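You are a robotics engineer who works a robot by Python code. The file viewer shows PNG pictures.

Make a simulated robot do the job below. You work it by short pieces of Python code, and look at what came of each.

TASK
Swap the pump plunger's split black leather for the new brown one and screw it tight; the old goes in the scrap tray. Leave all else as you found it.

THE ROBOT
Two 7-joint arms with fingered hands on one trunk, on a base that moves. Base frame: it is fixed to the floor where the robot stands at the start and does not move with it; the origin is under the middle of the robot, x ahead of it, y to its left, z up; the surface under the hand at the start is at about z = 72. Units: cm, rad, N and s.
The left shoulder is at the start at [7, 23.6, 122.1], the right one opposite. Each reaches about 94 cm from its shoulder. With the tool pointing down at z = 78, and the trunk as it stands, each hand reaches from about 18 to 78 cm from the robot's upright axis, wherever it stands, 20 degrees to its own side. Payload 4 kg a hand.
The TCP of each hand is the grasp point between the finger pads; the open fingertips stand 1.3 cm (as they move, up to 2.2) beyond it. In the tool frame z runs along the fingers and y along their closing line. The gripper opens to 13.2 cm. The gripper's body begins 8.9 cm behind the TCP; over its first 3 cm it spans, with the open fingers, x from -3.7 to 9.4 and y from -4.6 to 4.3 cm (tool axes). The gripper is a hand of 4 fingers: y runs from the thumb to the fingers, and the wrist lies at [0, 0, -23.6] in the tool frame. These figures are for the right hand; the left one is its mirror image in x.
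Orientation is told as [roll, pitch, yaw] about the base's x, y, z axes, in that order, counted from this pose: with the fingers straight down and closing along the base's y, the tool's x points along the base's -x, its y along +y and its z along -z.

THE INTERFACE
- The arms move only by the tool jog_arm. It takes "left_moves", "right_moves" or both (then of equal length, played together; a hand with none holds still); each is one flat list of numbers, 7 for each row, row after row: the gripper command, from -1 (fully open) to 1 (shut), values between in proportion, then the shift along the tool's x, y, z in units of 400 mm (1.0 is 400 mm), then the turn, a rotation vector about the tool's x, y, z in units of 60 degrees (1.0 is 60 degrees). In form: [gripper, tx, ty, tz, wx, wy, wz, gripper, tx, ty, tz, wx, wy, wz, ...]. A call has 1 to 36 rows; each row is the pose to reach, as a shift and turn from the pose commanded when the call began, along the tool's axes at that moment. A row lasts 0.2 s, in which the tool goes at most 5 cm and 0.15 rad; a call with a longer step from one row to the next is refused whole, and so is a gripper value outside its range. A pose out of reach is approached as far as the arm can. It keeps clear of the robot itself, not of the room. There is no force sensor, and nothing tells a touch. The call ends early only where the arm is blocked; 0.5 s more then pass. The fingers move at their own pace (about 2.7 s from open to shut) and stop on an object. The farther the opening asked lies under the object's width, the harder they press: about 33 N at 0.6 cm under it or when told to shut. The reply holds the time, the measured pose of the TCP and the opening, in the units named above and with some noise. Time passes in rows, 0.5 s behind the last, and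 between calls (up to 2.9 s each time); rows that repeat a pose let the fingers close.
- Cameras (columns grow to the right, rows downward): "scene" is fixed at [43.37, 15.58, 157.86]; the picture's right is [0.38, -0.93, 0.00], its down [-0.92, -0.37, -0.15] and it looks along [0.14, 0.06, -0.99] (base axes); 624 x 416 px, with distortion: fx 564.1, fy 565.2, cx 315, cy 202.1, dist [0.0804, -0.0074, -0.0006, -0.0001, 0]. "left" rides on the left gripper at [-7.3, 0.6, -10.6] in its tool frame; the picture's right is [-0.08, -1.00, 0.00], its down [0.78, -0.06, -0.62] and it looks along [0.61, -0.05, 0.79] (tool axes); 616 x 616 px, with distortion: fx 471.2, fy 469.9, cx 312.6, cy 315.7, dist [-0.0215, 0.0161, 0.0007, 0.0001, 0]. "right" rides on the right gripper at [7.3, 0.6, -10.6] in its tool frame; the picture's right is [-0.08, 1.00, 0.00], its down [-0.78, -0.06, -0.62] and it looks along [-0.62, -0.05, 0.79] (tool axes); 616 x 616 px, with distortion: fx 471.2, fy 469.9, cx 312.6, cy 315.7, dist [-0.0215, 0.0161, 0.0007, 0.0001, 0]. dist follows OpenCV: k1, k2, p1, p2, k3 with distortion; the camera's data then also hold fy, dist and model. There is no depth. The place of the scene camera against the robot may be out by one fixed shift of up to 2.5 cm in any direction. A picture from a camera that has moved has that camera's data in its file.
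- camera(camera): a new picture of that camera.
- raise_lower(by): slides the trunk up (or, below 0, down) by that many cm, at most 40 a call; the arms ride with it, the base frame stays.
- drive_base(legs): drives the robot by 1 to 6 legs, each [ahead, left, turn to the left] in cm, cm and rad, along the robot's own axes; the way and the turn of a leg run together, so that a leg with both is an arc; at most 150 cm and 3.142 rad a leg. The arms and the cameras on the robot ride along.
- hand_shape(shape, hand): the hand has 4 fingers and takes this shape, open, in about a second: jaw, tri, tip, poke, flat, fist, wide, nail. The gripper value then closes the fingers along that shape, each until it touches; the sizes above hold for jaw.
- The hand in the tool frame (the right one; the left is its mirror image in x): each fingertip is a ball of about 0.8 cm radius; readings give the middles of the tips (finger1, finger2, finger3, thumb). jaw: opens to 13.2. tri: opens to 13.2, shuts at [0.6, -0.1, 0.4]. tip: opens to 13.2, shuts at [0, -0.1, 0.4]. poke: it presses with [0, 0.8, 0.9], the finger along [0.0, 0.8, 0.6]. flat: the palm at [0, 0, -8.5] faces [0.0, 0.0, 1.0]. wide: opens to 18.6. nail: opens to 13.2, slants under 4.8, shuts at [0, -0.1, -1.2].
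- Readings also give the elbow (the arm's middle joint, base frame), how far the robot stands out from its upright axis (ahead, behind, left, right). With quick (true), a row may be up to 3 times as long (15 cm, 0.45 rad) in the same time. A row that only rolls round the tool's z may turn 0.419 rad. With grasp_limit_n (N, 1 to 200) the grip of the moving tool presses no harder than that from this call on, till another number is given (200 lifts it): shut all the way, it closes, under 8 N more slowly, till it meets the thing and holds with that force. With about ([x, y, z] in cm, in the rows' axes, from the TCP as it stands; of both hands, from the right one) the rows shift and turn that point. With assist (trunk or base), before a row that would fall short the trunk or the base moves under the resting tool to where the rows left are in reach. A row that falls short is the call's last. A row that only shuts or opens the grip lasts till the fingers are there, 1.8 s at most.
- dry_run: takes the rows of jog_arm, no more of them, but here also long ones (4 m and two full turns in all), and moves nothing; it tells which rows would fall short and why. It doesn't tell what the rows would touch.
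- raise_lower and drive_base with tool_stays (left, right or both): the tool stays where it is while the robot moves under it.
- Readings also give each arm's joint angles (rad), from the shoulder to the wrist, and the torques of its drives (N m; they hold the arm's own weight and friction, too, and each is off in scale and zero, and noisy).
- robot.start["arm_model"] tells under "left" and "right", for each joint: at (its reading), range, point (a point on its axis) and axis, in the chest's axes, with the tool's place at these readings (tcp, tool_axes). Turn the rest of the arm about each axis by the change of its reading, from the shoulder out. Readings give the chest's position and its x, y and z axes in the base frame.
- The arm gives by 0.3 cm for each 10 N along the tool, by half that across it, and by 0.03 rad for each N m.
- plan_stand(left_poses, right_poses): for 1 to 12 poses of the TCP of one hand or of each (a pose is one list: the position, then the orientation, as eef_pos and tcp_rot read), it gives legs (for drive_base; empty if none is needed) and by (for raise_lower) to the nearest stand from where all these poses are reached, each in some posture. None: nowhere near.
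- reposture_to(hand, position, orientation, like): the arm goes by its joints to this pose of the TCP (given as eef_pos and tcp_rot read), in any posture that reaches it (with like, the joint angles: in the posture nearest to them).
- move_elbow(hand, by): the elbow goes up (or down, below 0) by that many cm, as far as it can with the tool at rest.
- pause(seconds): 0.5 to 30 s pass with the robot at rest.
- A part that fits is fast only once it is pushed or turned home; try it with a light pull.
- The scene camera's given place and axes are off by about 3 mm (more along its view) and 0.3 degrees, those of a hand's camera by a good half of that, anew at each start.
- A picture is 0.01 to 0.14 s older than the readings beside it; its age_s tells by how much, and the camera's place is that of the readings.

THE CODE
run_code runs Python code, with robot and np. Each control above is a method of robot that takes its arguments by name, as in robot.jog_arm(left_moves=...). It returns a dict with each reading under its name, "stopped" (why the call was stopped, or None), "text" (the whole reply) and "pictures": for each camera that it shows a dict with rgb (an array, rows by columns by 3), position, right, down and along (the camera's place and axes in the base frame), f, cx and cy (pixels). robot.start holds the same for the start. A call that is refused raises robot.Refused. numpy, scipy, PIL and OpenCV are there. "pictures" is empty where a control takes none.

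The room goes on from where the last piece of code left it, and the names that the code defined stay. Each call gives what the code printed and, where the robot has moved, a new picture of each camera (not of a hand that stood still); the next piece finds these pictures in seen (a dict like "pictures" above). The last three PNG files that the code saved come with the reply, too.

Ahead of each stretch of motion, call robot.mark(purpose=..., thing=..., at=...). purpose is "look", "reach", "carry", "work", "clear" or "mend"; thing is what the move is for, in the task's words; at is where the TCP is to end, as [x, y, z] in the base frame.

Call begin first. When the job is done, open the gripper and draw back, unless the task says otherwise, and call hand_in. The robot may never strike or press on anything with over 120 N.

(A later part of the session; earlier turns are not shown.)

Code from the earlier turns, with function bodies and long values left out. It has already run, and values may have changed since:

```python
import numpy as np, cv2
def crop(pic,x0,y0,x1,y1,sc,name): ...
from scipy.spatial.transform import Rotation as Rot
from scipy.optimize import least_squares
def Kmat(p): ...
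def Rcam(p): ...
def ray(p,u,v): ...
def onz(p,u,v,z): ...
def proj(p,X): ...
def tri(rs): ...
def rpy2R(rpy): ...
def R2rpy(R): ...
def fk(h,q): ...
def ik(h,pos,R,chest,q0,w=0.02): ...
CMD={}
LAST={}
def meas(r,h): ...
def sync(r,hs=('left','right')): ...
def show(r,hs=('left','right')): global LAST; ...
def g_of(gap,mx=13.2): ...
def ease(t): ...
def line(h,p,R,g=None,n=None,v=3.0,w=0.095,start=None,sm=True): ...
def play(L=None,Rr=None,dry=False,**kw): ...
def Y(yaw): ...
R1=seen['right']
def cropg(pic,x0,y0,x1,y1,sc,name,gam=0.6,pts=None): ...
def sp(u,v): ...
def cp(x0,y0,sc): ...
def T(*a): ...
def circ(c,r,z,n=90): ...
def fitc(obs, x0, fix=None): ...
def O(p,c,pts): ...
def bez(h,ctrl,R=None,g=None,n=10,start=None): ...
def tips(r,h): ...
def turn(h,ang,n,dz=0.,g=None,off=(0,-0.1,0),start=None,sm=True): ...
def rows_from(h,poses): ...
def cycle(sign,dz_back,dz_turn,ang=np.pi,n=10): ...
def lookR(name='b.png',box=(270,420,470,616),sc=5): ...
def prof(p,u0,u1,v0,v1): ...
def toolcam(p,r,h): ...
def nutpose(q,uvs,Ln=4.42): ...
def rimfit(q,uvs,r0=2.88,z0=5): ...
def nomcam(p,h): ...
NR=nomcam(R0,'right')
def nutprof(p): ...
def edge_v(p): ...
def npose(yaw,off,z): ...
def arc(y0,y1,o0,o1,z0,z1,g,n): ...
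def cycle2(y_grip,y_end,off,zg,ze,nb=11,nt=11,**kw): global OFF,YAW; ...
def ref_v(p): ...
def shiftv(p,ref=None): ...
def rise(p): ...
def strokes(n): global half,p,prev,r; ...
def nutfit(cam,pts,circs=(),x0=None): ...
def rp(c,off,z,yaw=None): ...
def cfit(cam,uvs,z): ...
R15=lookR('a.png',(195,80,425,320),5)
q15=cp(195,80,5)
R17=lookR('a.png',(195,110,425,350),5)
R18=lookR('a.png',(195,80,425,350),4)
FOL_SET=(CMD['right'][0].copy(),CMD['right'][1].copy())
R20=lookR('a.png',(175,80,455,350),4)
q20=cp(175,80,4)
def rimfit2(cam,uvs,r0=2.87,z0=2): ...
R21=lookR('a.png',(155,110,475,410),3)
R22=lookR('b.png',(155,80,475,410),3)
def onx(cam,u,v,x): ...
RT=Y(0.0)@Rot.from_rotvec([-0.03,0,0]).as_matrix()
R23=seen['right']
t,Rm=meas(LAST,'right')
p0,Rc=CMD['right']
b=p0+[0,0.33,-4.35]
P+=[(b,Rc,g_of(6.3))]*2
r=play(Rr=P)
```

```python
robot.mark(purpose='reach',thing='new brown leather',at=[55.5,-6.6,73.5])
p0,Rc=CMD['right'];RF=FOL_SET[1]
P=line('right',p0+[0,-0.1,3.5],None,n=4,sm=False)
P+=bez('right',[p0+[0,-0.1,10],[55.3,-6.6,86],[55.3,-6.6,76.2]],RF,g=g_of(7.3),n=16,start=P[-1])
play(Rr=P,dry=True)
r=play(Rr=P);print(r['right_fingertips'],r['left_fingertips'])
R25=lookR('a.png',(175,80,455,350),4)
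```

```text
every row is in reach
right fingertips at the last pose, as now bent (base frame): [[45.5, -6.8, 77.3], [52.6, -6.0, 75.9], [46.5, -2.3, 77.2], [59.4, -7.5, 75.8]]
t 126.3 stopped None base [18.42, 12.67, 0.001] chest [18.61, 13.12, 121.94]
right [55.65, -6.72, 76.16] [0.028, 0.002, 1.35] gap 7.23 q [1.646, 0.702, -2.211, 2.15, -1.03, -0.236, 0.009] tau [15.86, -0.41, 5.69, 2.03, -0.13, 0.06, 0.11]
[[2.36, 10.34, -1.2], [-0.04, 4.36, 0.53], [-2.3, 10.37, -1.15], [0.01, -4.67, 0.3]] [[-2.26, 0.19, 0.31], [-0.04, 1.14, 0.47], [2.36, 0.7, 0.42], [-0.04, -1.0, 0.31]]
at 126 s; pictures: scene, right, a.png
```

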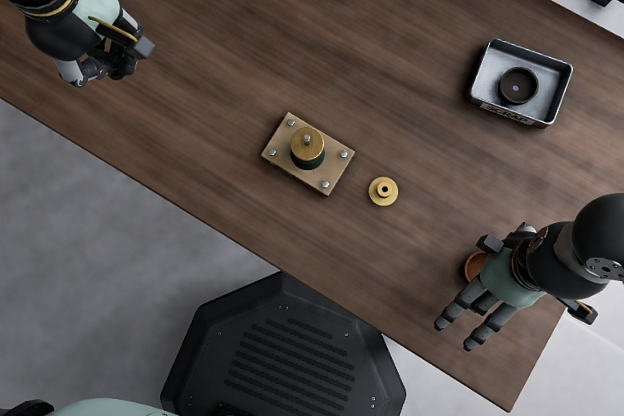

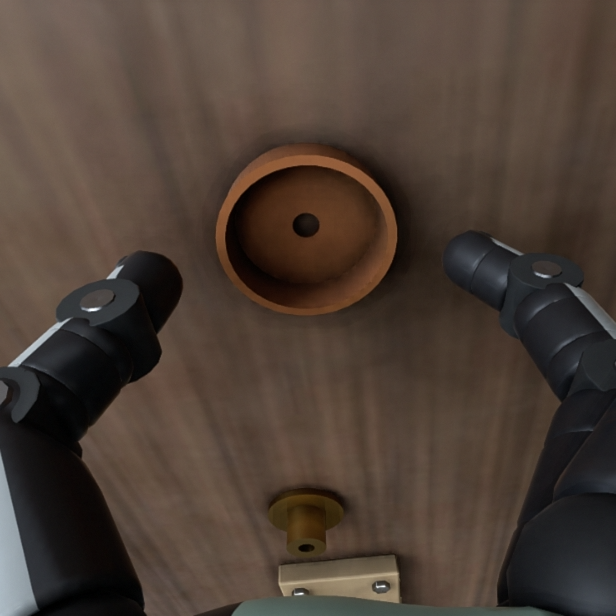

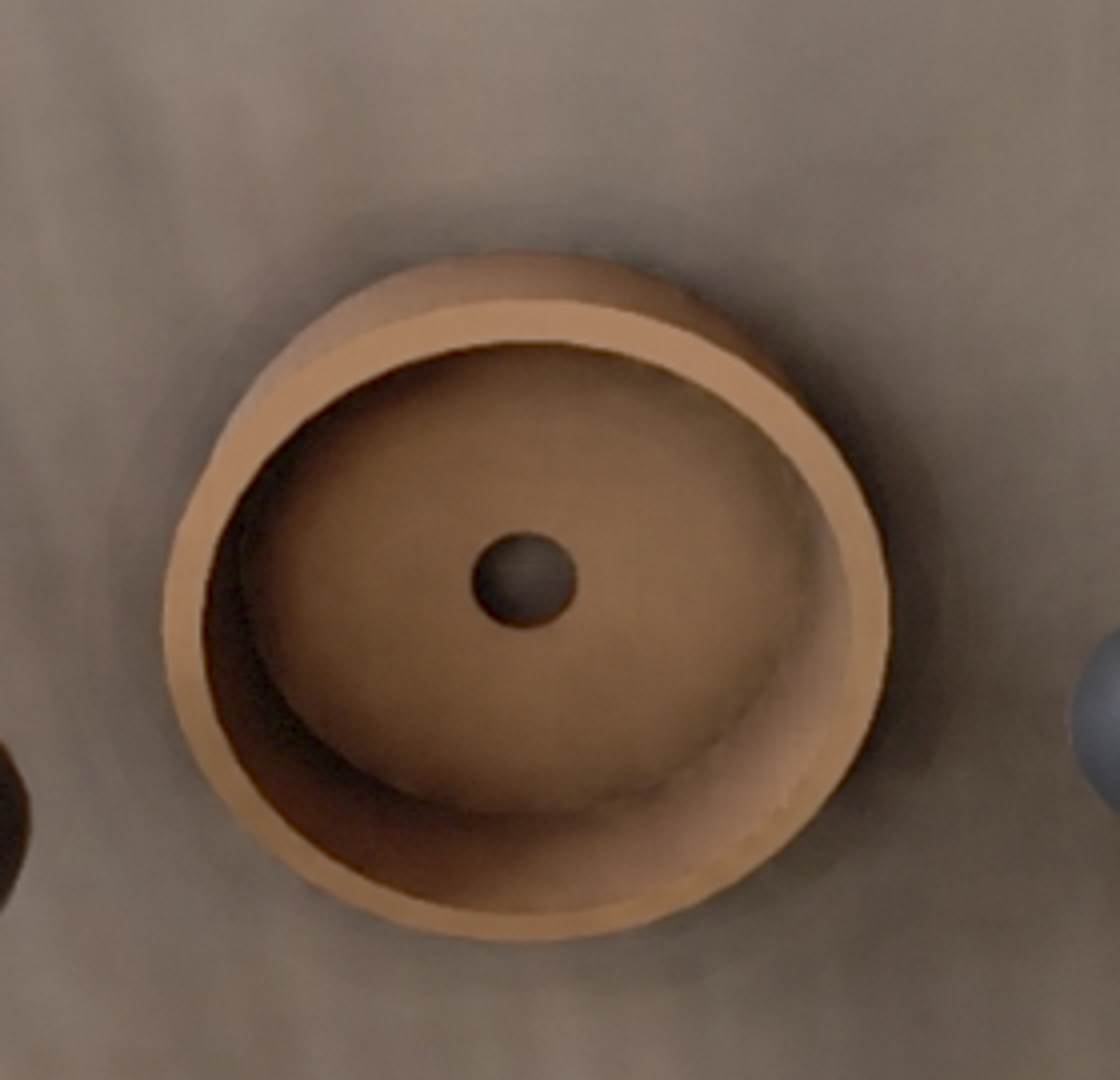

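```python
rp_=[q20(*q) for q in [(530,297),(162,620),(891,615),(525,942),(268,395),(785,390),(262,848),(790,848)]]
x=rimfit2(NR,rp_);print(x,cfit(NR,rp_,x[2]))
p0,Rc=CMD['right'];b=p0+Rc@np.array([x[0],x[1]+0.1,x[2]+0.07]);print(b)
assert abs(b[2]-73.5)<0.35
P=line('right',b,None,g=g_of(6.5),n=5)
P+=[(b,Rc,1.0)]*3
r=play(Rr=P,grasp_limit_n=9);print(r['right_fingertips'])
R26=lookR('a.png',(155,110,475,410),3)
```

```text
[-0.03 -0.17  2.51] [-0.03 -0.17  2.87  0.04]
[55.3  -6.57 73.62]
t 129.1 stopped None base [18.42, 12.67, 0.001] chest [18.54, 13.18, 122.48]
right [55.55, -6.73, 73.58] [0.028, 0.0, 1.35] gap 4.94 q [1.524, 0.709, -2.155, 2.082, -1.035, -0.295, -0.054] tau [15.81, -0.7, 6.11, 1.85, -0.22, 0.12, 0.11]
[[2.29, 8.98, -0.22], [0.01, 3.21, 0.49], [-2.29, 8.53, 0.03], [-0.03, -3.47, 0.33]]
at 129 s; pictures: scene, right, a.png
```

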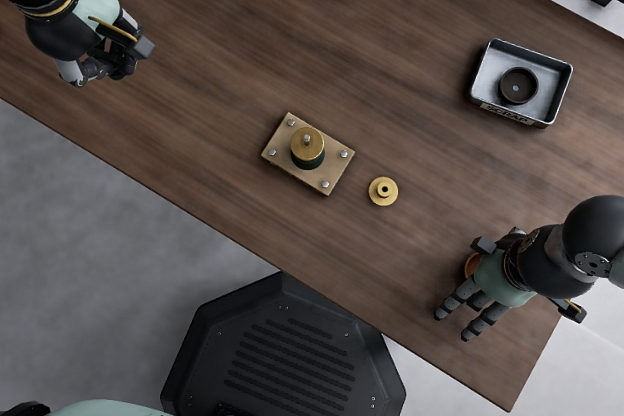

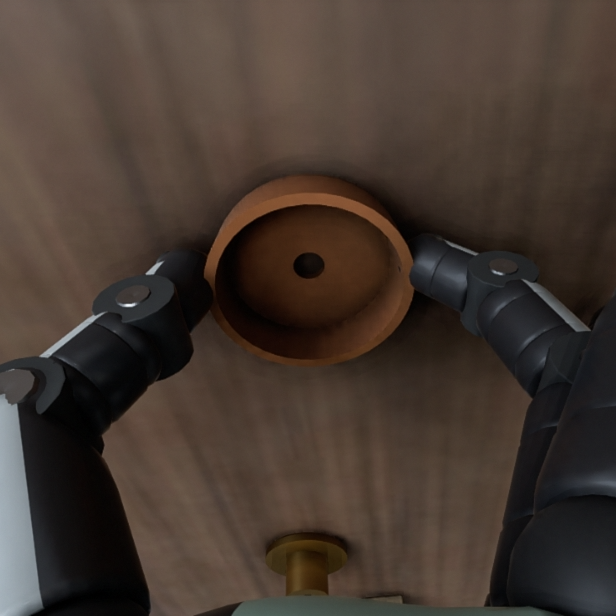

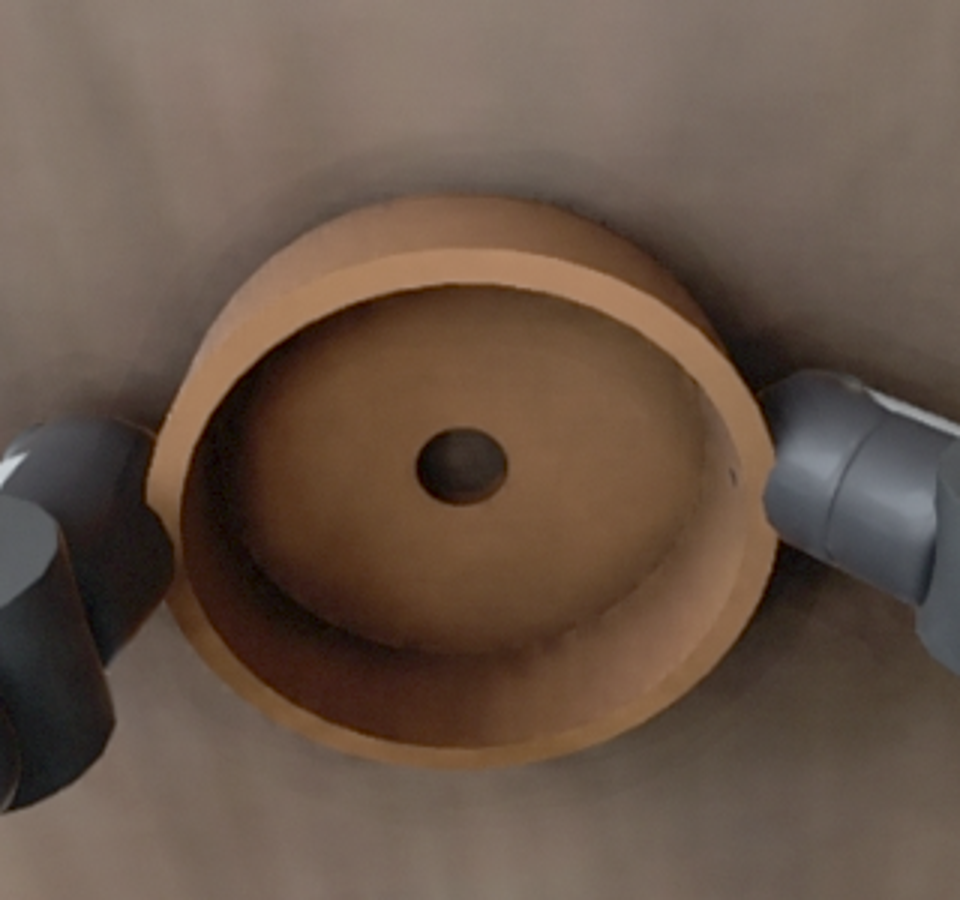

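```python
q26=cp(155,110,3)
x=rimfit2(NR,[q26(*q) for q in [(470,248),(147,490),(460,771),(240,328),(690,328),(255,703),(675,700)]]);print('rim',x)
robot.mark(purpose='carry',thing='new brown leather',at=[62.2,23.7,80.9])
p0,Rc=CMD['right']
P=bez('right',[p0+[0,0,10],[58,4,88],[62.03,23.72,88.5],[62.03,23.72,85.3]],n=16)
r=play(Rr=P);print(r['right_fingertips'])
R27=lookR('a.png',(155,80,475,410),3)
cropg(R27,180,0,400,200,5,'b.png');cropg(R22,180,0,400,200,5,'c.png')
```

```text
rim [-0.12 -0.08  0.05]
t 132.6 stopped None base [18.41, 12.67, 0.001] chest [18.53, 13.26, 122.72]
right [62.16, 23.59, 85.45] [0.026, -0.006, 1.349] gap 4.93 q [1.712, -0.115, -1.922, 1.548, -1.19, 0.169, 0.319] tau [19.08, 1.36, 7.16, -1.11, -0.1, 0.08, 0.11]
[[2.41, 8.21, 0.3], [0.01, 3.21, 0.49], [-2.27, 8.23, 0.28], [-0.03, -3.47, 0.33]]
at 133 s; pictures: scene, right, a.png, b.png, c.png
```

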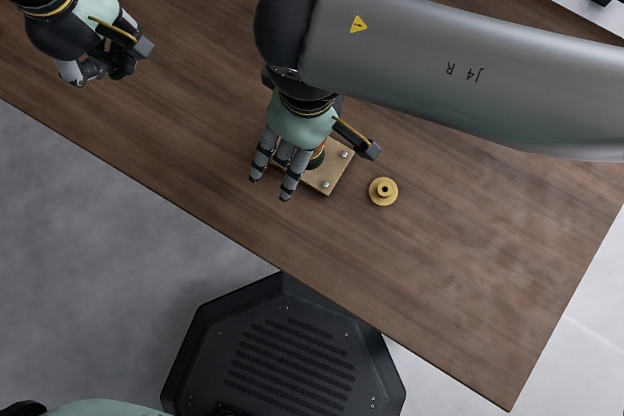

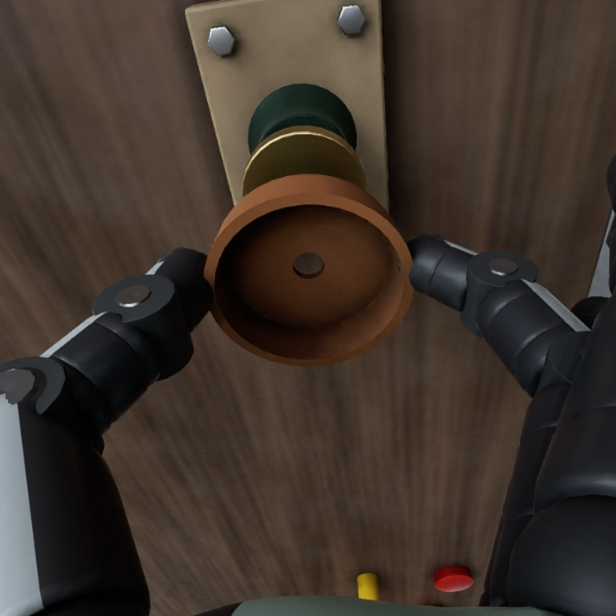

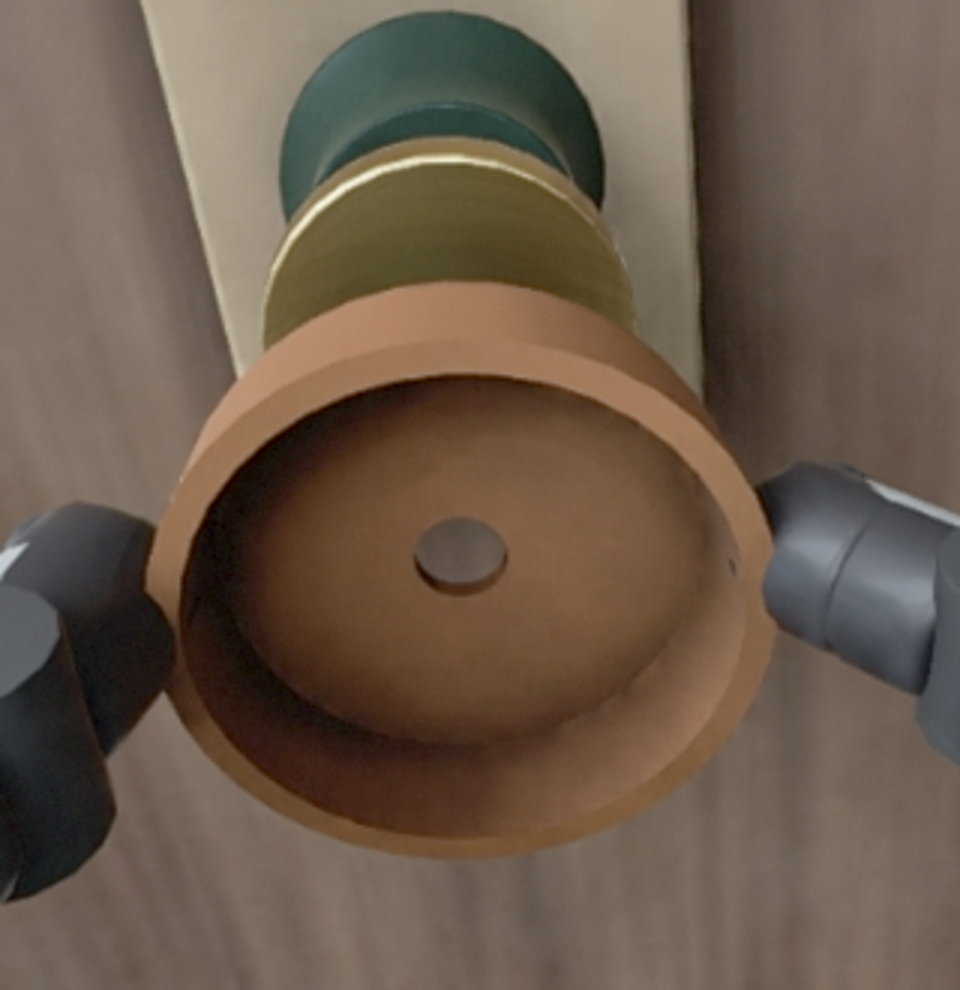

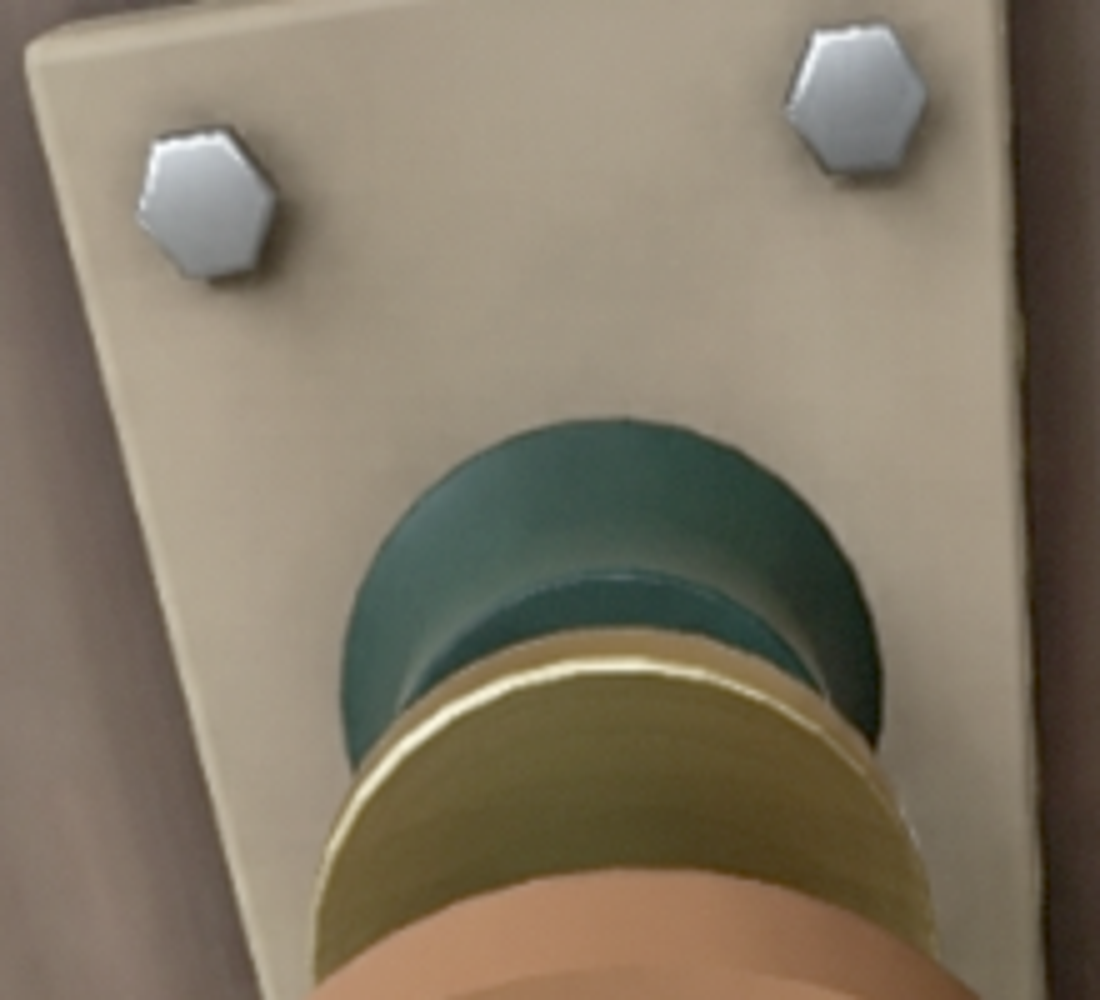

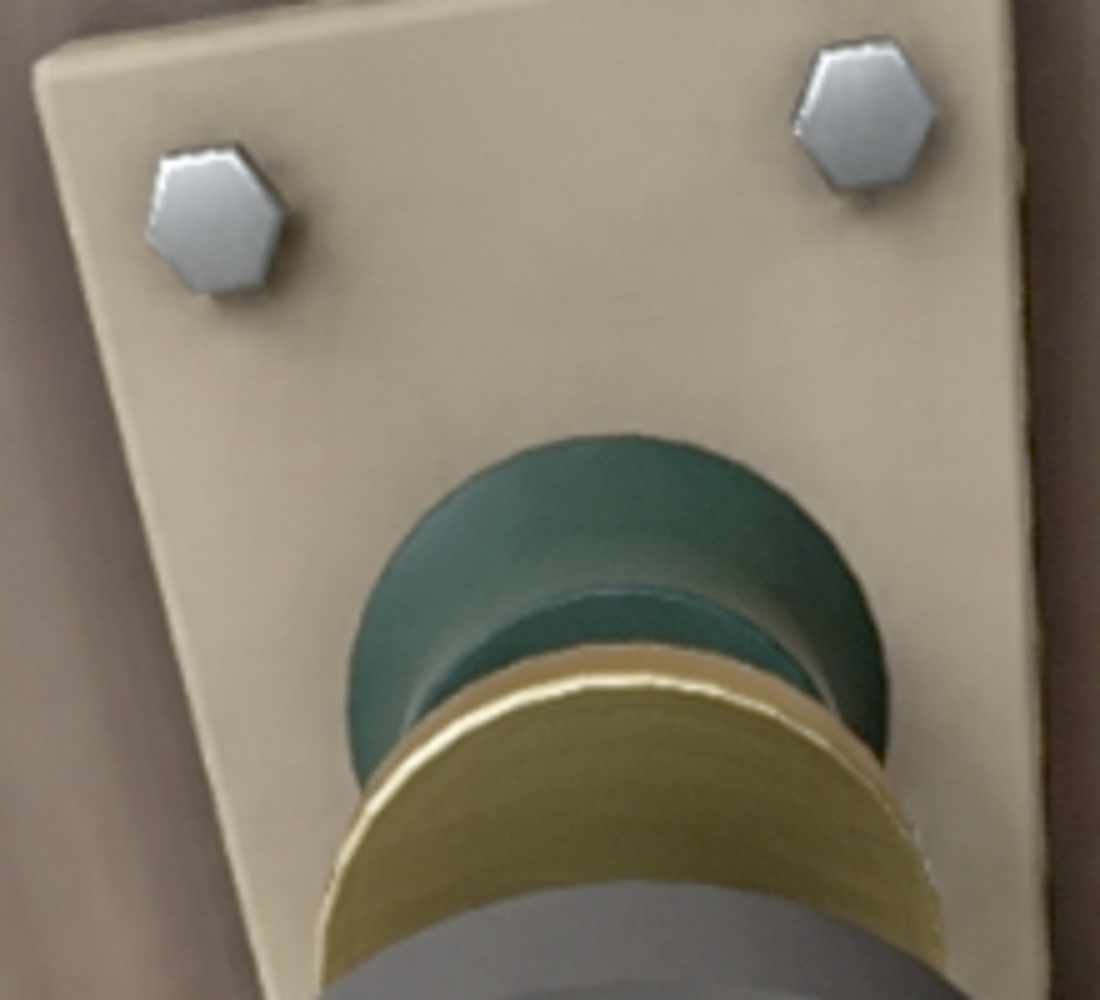

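```python
def boltc(p,u,v):
    x0,y0=int(u)-22,max(int(v)-22,0);a=p['rgb'][y0:y0+44,x0:x0+44].astype(np.float32)
    a=cv2.resize(a,None,fx=6,fy=6,interpolation=cv2.INTER_CUBIC)
    m=((a[...,2]/(a[...,0]+1))>0.93).astype(np.uint8);m=cv2.morphologyEx(m,cv2.MORPH_OPEN,np.ones((7,7)))
    n,lab,stt,cen=cv2.connectedComponentsWithStats(m);i=1+np.argmax(stt[1:,4])
    c=cv2.convexHull(np.argwhere(lab==i)[:,::-1].astype(np.int32));M=cv2.moments(c)
    return np.array([x0+(M['m10']/M['m00']+.5)/6-.5,y0+(M['m01']/M['m00']+.5)/6-.5])
def findbolts(p):
    a=cv2.GaussianBlur(p['rgb'][:90,180:400].astype(np.float32),(0,0),2)
    m=((a[...,2]/(a[...,0]+1))>0.97)&(a[...,2]>70)
    n,lab,stt,cen=cv2.connectedComponentsWithStats(m.astype(np.uint8));ii=1+np.argsort(-stt[1:,4])[:2]
    cs=sorted([cen[i]+[180,0] for i in ii],key=lambda c:c[0]);return [boltc(p,*c) for c in cs]
def boltmid(p,D=5.44):
    # bolts' midpoint relative to the camera, in base axes
    b=findbolts(p);ds=[ray(p,*c)[1] for c in b];ds=[d/-d[2] for d in ds]
    h=D/np.linalg.norm(ds[0]-ds[1]);return h*(ds[0]+ds[1])/2,b
def camR(p): return Rcam(p)@Rcam(NR).T   # tool axes in base
for nm,p in dict(R15=R15,R17=R17,R18=R18,R20=R20,R21=R21,R22=R22,R27=R27).items():
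    m,b=boltmid(p);print(nm,m.round(3).tolist(),(m+p['position']),np.round(b,1).tolist())
cropg(R21,180,0,440,400,3,'a.png')
```

```text
R15 [1.218, 2.442, -20.866] [61.56 19.05 73.65] [[219.8, 47.3], [359.3, 25.3]]
R17 [1.37, 2.379, -19.144] [61.47 18.99 73.64] [[208.6, 54.7], [359.4, 31.2]]
R18 [1.297, 2.348, -23.409] [61.5  19.05 73.55] [[224.4, 37.0], [350.0, 17.0]]
R20 [1.207, 2.281, -20.402] [61.46 18.97 73.59] [[213.2, 48.5], [355.8, 26.0]]
R21 [1.156, 2.337, -17.794] [61.42 19.08 73.55] [[205.4, 62.3], [366.5, 36.9]]
R22 [1.212, 2.337, -22.416] [61.59 19.01 73.73] [[221.9, 43.1], [352.3, 22.1]]
R27 [1.282, 2.37, -22.445] [61.49 19.   73.54] [[220.2, 39.6], [350.8, 18.6]]
at 133 s; pictures: a.png
```

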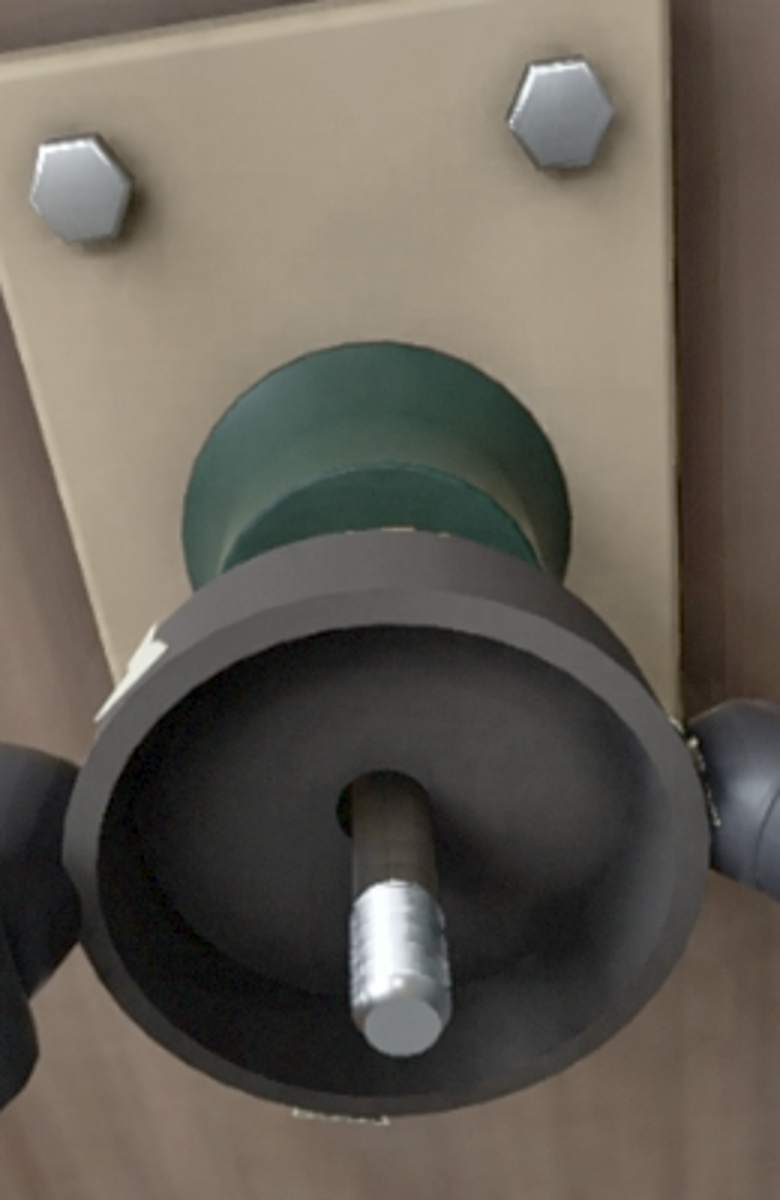

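```python
def rel(p):
    q=dict(p);q['position']=-boltmid(p)[0];return q
q21=cp(180,0,3);q27=cp(155,80,3)
stud_obs=[(rel(R21),q21(402,1025)),(rel(R20),q20(532,800)),(rel(R17),cp(195,110,5)(558,995)),(rel(R15),q15(586,962))]
X,e=tri([ray(p,*uv) for p,uv in stud_obs]);print('stud tip',X,e)
for z in (9.3,9.5): print([onz(p,*uv,z) for p,uv in stud_obs])
oldrim=[q21(*q) for q in [(395,587),(63,850),(710,845),(390,1113),(150,680),(630,678),(155,1030),(620,1032)]]
print('old rim',rimfit2(rel(R21),oldrim,z0=7.5),'hole',onz(rel(R21),*q21(383,808),6.2))
newrim=[q27(*q) for q in [(465,338),(146,585),(462,859),(240,415),(690,418),(250,790),(675,790)]]
x=rimfit2(rel(R27),newrim,z0=12);print('new rim',x,'hole',onz(rel(R27),*q27(461,556),x[2]-1.3))
oldrim2=[q27(*q) for q in [(470,348),(141,610),(786,610),(468,874),(235,432),(700,430),(240,798),(690,800)]]
x=rimfit2(rel(R22),oldrim2,z0=12);print('old rim lifted',x,'hole',onz(rel(R22),*q27(461,568),x[2]-1.3))
```

```text
stud tip [0.75 4.74 9.4 ] [np.float64(0.011615669924737332), np.float64(0.0014817838465388607), np.float64(0.019326188704968893), np.float64(0.015762400352837515)]
[array([0.77, 4.8 , 9.3 ]), array([0.77, 4.8 , 9.3 ]), array([0.78, 4.83, 9.3 ]), array([0.75, 4.79, 9.3 ])]
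[array([0.73, 4.64, 9.5 ]), array([0.73, 4.67, 9.5 ]), array([0.74, 4.68, 9.5 ]), array([0.72, 4.67, 9.5 ])]
old rim [-1.63 -5.17 17.79] hole [0.83 4.7  6.2 ]
new rim [-1.8  -5.19 22.45] hole [-1.06 -1.58 21.15]
old rim lifted [-1.69 -5.17 22.42] hole [-0.99 -1.55 21.12]
at 133 s; pictures: none, as the robot has not moved
```

```python
def rimfit3(cam,uvs,z0,r0=2.87):
    c=cfit(cam,uvs,z0)
    def f(x): return [np.linalg.norm(onz(cam,*uv,x[2])[:2]-x[:2])-r0 for uv in uvs]
    r=least_squares(f,[c[0],c[1],z0]);return r.x
STUD=X.copy()
x=rimfit3(rel(R21),oldrim,7.5);print('old rim',x,'hole',onz(rel(R21),*q21(383,808),x[2]-1.3))
x=rimfit3(rel(R22),oldrim2,12);print('old lifted',x,'hole',onz(rel(R22),*q27(461,568),x[2]-1.3))
x=rimfit3(rel(R27),newrim,12);H=onz(rel(R27),*q27(461,556),x[2]-1.3);print('new rim',x,'hole',H,'stud',STUD)
```

```text
old rim [0.82 4.8  7.38] hole [0.86 4.77 6.08]
old lifted [ 0.74  4.79 12.01] hole [ 0.77  4.75 10.71]
new rim [ 0.72  4.84 11.86] hole [ 0.72  4.82 10.56] stud [0.75 4.74 9.4 ]
at 133 s; pictures: none, as the robot has not moved
```

```python
p0,Rc=CMD['right'];PN=p0+[0.04,-0.06,0]
P=bez('right',[PN+[0,0,-0.3],PN+[0,0,-1.7]],n=6)
r=play(Rr=P);print(r['right_fingertips'])
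R28=lookR('a.png',(155,80,475,410),3)
```

```text
t 134.2 stopped None base [18.42, 12.67, 0.001] chest [18.52, 13.26, 122.72]
right [62.21, 23.62, 83.65] [0.026, -0.006, 1.349] gap 4.9 q [1.682, -0.122, -1.946, 1.527, -1.173, 0.148, 0.305] tau [19.09, 0.62, 7.13, -1.07, -0.12, -0.02, 0.08]
[[2.41, 8.21, 0.3], [0.01, 3.21, 0.49], [-2.27, 8.23, 0.28], [-0.03, -3.47, 0.33]]
at 134 s; pictures: scene, right, a.png
```

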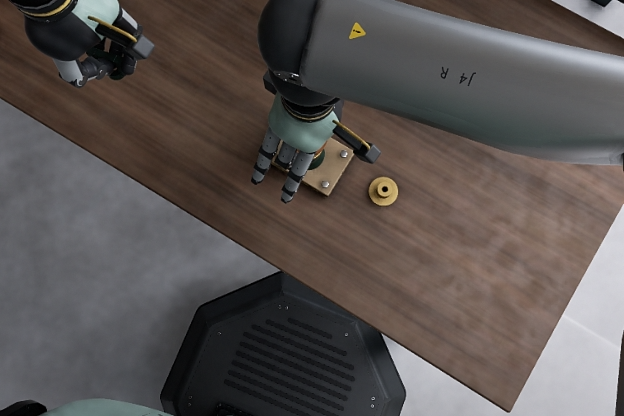

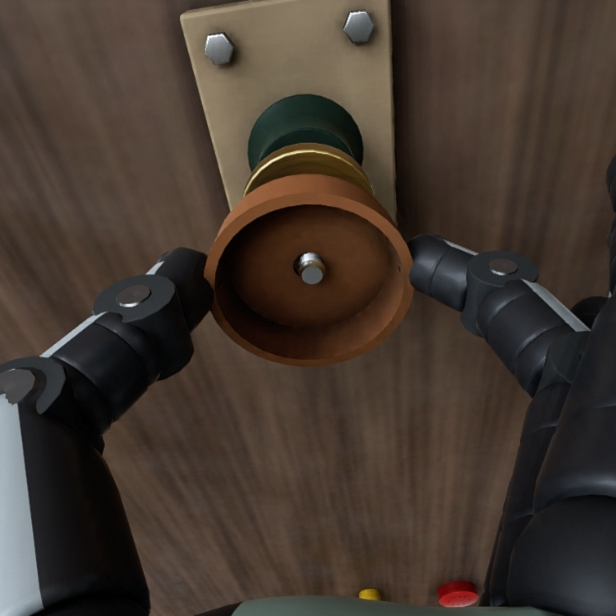

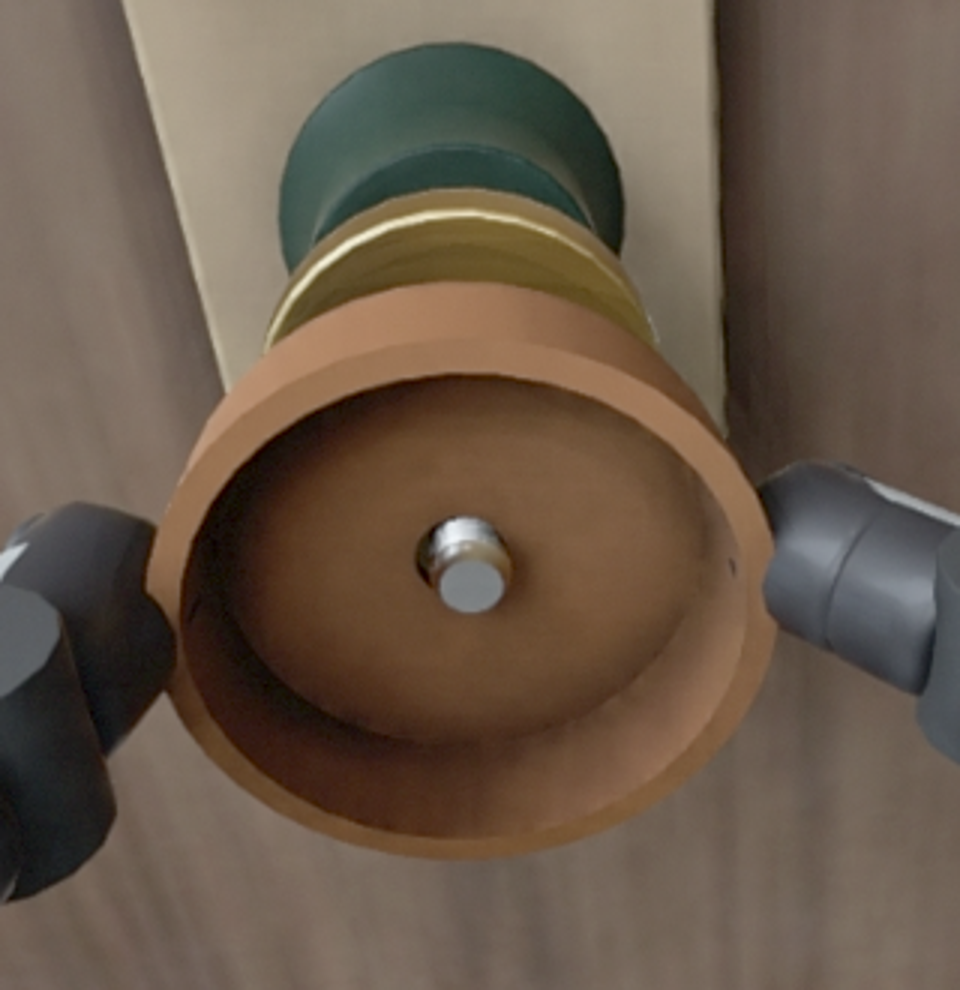

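```python
Rc=CMD['right'][1];b=PN+[-0.05,0,-4.55]
P=line('right',b,None,n=7)
P+=[(b,Rc,g_of(6.8))]*2
r=play(Rr=P);print(r['right_fingertips'])
R29=lookR('a.png',(155,80,475,410),3)
```

```text
t 137.1 stopped None base [18.42, 12.67, 0.001] chest [18.52, 13.26, 122.72]
right [62.14, 23.58, 80.77] [0.026, -0.006, 1.349] gap 6.82 q [1.632, -0.136, -1.981, 1.496, -1.141, 0.112, 0.29] tau [19.24, 0.24, 6.83, -0.93, -0.16, 0.14, 0.12]
[[2.32, 10.17, -1.11], [-0.01, 4.2, 0.43], [-2.36, 10.28, -1.13], [0.04, -4.37, 0.42]]
at 137 s; pictures: scene, right, a.png
```

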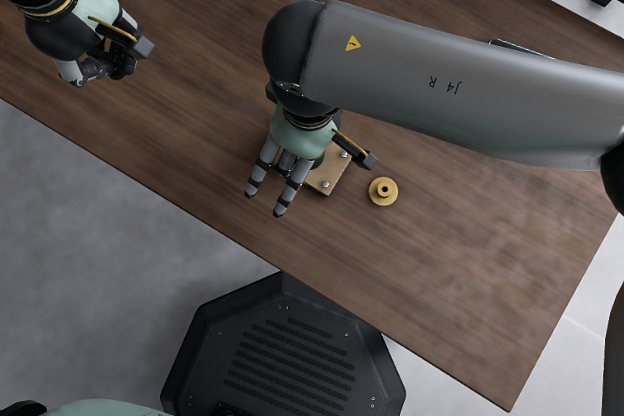

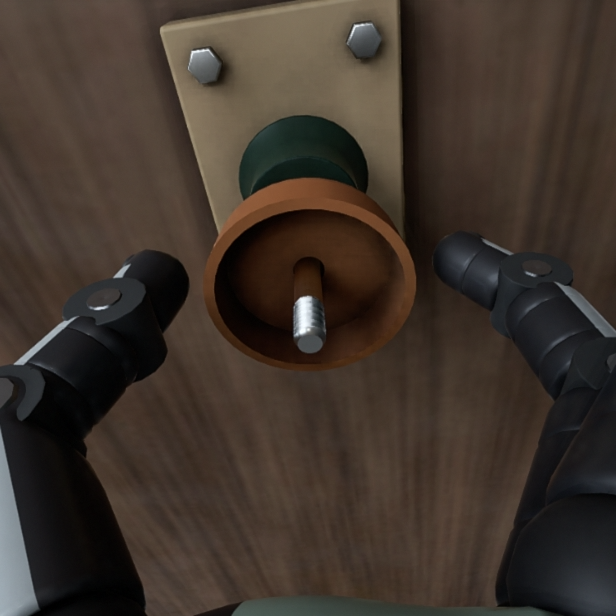

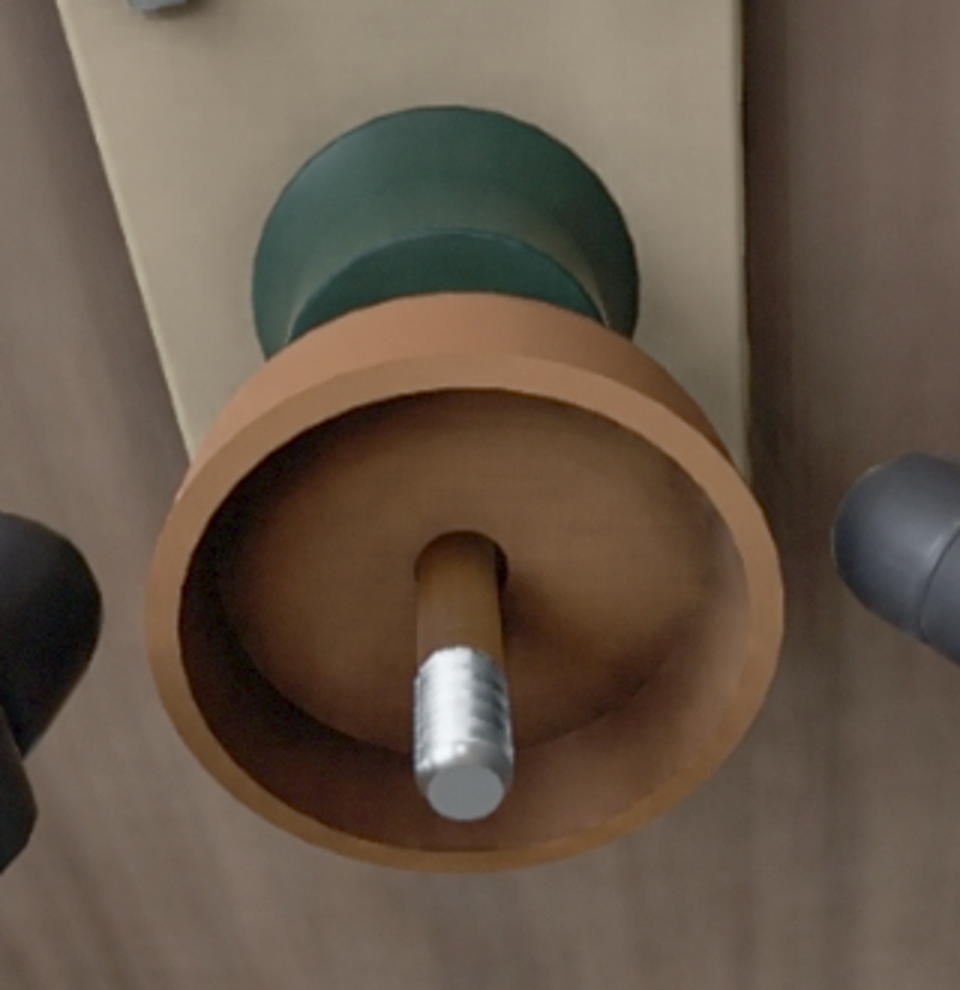

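```python
x=rimfit3(rel(R29),[q27(*q) for q in [(467,352),(144,615),(784,612),(463,872),(238,432),(695,430),(235,793),(690,797)]],7.5);print('new rim seated',x,onz(rel(R29),*q27(465,791),9.4))
robot.mark(purpose='reach',thing='brass follower of the plunger',at=[61.2,11,74.3])
p0,Rc=CMD['right'];f=FOL_SET[0]
P=bez('right',[p0+[0,0,7],[61.5,16,87],[f[0],f[1],84],[f[0],f[1],76.3]],n=14)
P=[(p,R,g_of(6.8) if i<6 else g_of(3.3)) for i,(p,R,g) in enumerate(P)]
print(np.array([p for p,_,_ in P]))
r=play(Rr=P);print(r['right_fingertips'])
R30=lookR('a.png',(195,110,425,350),5)
```

```text
new rim seated [0.7  4.78 7.39] [0.75 4.72 9.4 ]
[[62.02 23.65 81.15]
 [62.01 23.53 82.16]
 [61.98 23.09 83.44]
 [61.91 22.16 84.63]
 [61.81 20.72 85.45]
 [61.67 18.87 85.72]
 [61.51 16.83 85.38]
 [61.35 14.89 84.46]
 [61.21 13.26 83.07]
 [61.1  12.09 81.36]
 [61.04 11.4  79.56]
 [61.01 11.09 77.92]
 [61.   11.01 76.74]
 [61.   11.   76.3 ]]
t 140.4 stopped None base [18.42, 12.67, 0.001] chest [18.61, 13.15, 122.71]
right [61.1, 10.99, 76.34] [0.026, -0.006, 1.349] gap 3.16 q [1.587, 0.183, -2.084, 1.773, -1.054, -0.061, 0.215] tau [19.27, 0.26, 6.84, 0.77, -0.27, 0.11, 0.15]
[[2.33, 10.25, -1.17], [0.01, 2.34, 0.52], [-2.32, 9.77, -0.91], [0.04, -2.71, 0.38]]
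at 140 s; pictures: scene, right, a.png
```

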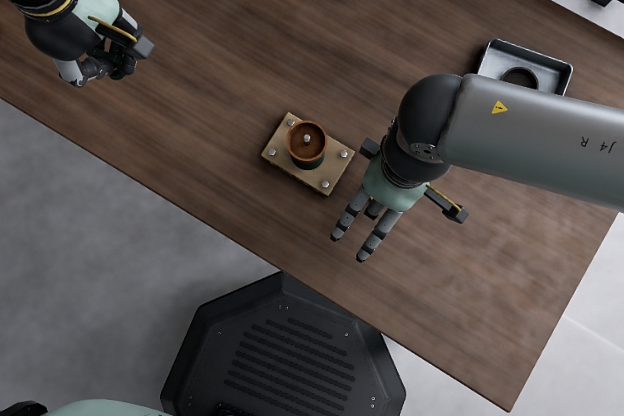

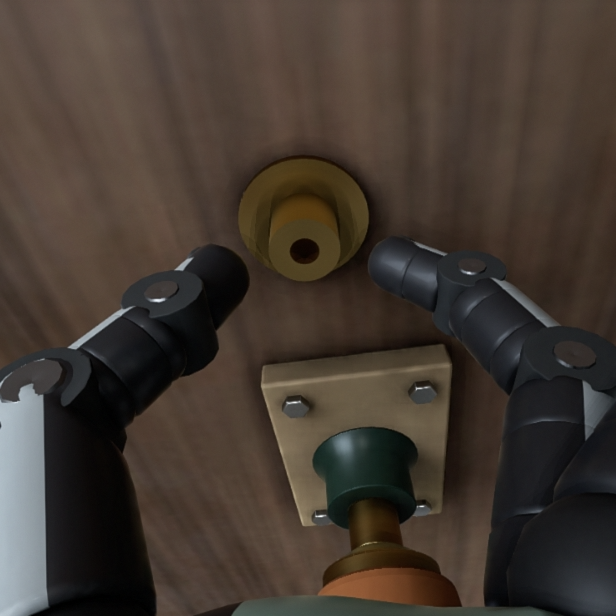

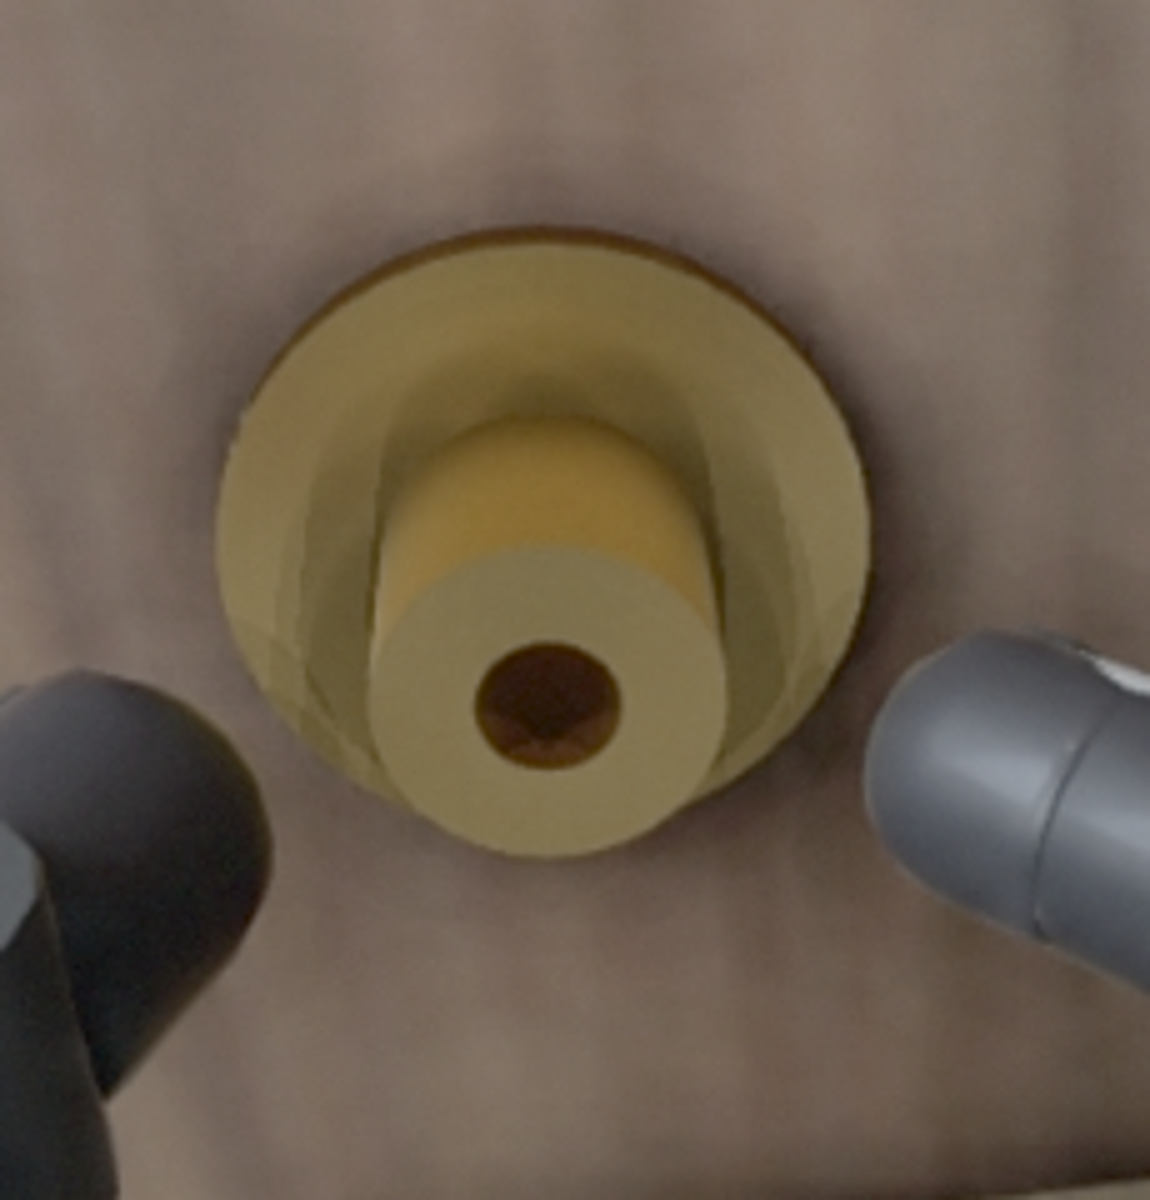

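```python
q30=cp(195,110,5)
top=[q30(*q) for q in [(547,544),(369,700),(726,700),(548,858),(425,588),(670,588),(422,815),(672,815)]]
disc=[q30(*q) for q in [(545,243),(217,535),(871,535),(320,320),(770,322),(300,738),(790,738)]]
xd=rimfit3(NR,disc,4,2.23);xt=cfit(NR,top,xd[2]-2.1);print(xd,xt)
p0,Rc=CMD['right'];b=p0+Rc@np.array([xt[0],xt[1]+0.05,xd[2]-2.1]);print(b,FOL_SET[0])
assert np.linalg.norm(b-FOL_SET[0])<0.45
P=line('right',b,None,g=g_of(2.9),n=5)+[(b,Rc,1.0)]*3
r=play(Rr=P,grasp_limit_n=11);print(r['right_fingertips'])
R31=lookR('b.png',(195,110,425,350),4)
robot.mark(purpose='carry',thing='brass follower of the plunger',at=[62.2,23.7,82.2])
P=bez('right',[b+[0,0,10],[61.3,13,89],[61.97,23.68,89],[61.97,23.68,86.0]],n=14)
r=play(Rr=P);print(r['right_fingertips'])
R32=lookR('a.png',(195,110,425,350),5)
```

```text
[-0.02 -0.29  4.02] [ 0.06 -0.23  1.09  0.01]
[61.11 10.92 74.38] [61.   11.   74.15]
t 143.2 stopped None base [18.42, 12.67, 0.001] chest [18.62, 13.15, 122.71]
right [61.37, 10.84, 74.31] [0.026, -0.006, 1.349] gap 1.51 q [1.548, 0.173, -2.103, 1.73, -1.031, -0.082, 0.185] tau [19.56, -0.5, 7.09, 0.43, -0.14, 0.18, 0.06]
[[2.29, 8.48, 0.08], [-0.02, 1.63, 0.45], [-2.3, 8.5, 0.02], [0.11, -1.73, 0.36]]
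t 146.3 stopped None base [18.42, 12.67, 0.001] chest [18.7, 13.21, 122.46]
right [62.09, 23.56, 86.19] [0.026, -0.006, 1.349] gap 1.5 q [1.733, -0.112, -1.916, 1.564, -1.194, 0.183, 0.33] tau [19.35, 1.46, 7.55, -1.14, -0.1, 0.09, 0.11]
[[2.35, 7.93, 0.31], [-0.02, 1.63, 0.45], [-2.25, 7.75, 0.29], [0.11, -1.73, 0.36]]
at 146 s; pictures: scene, right, b.png, a.png
```

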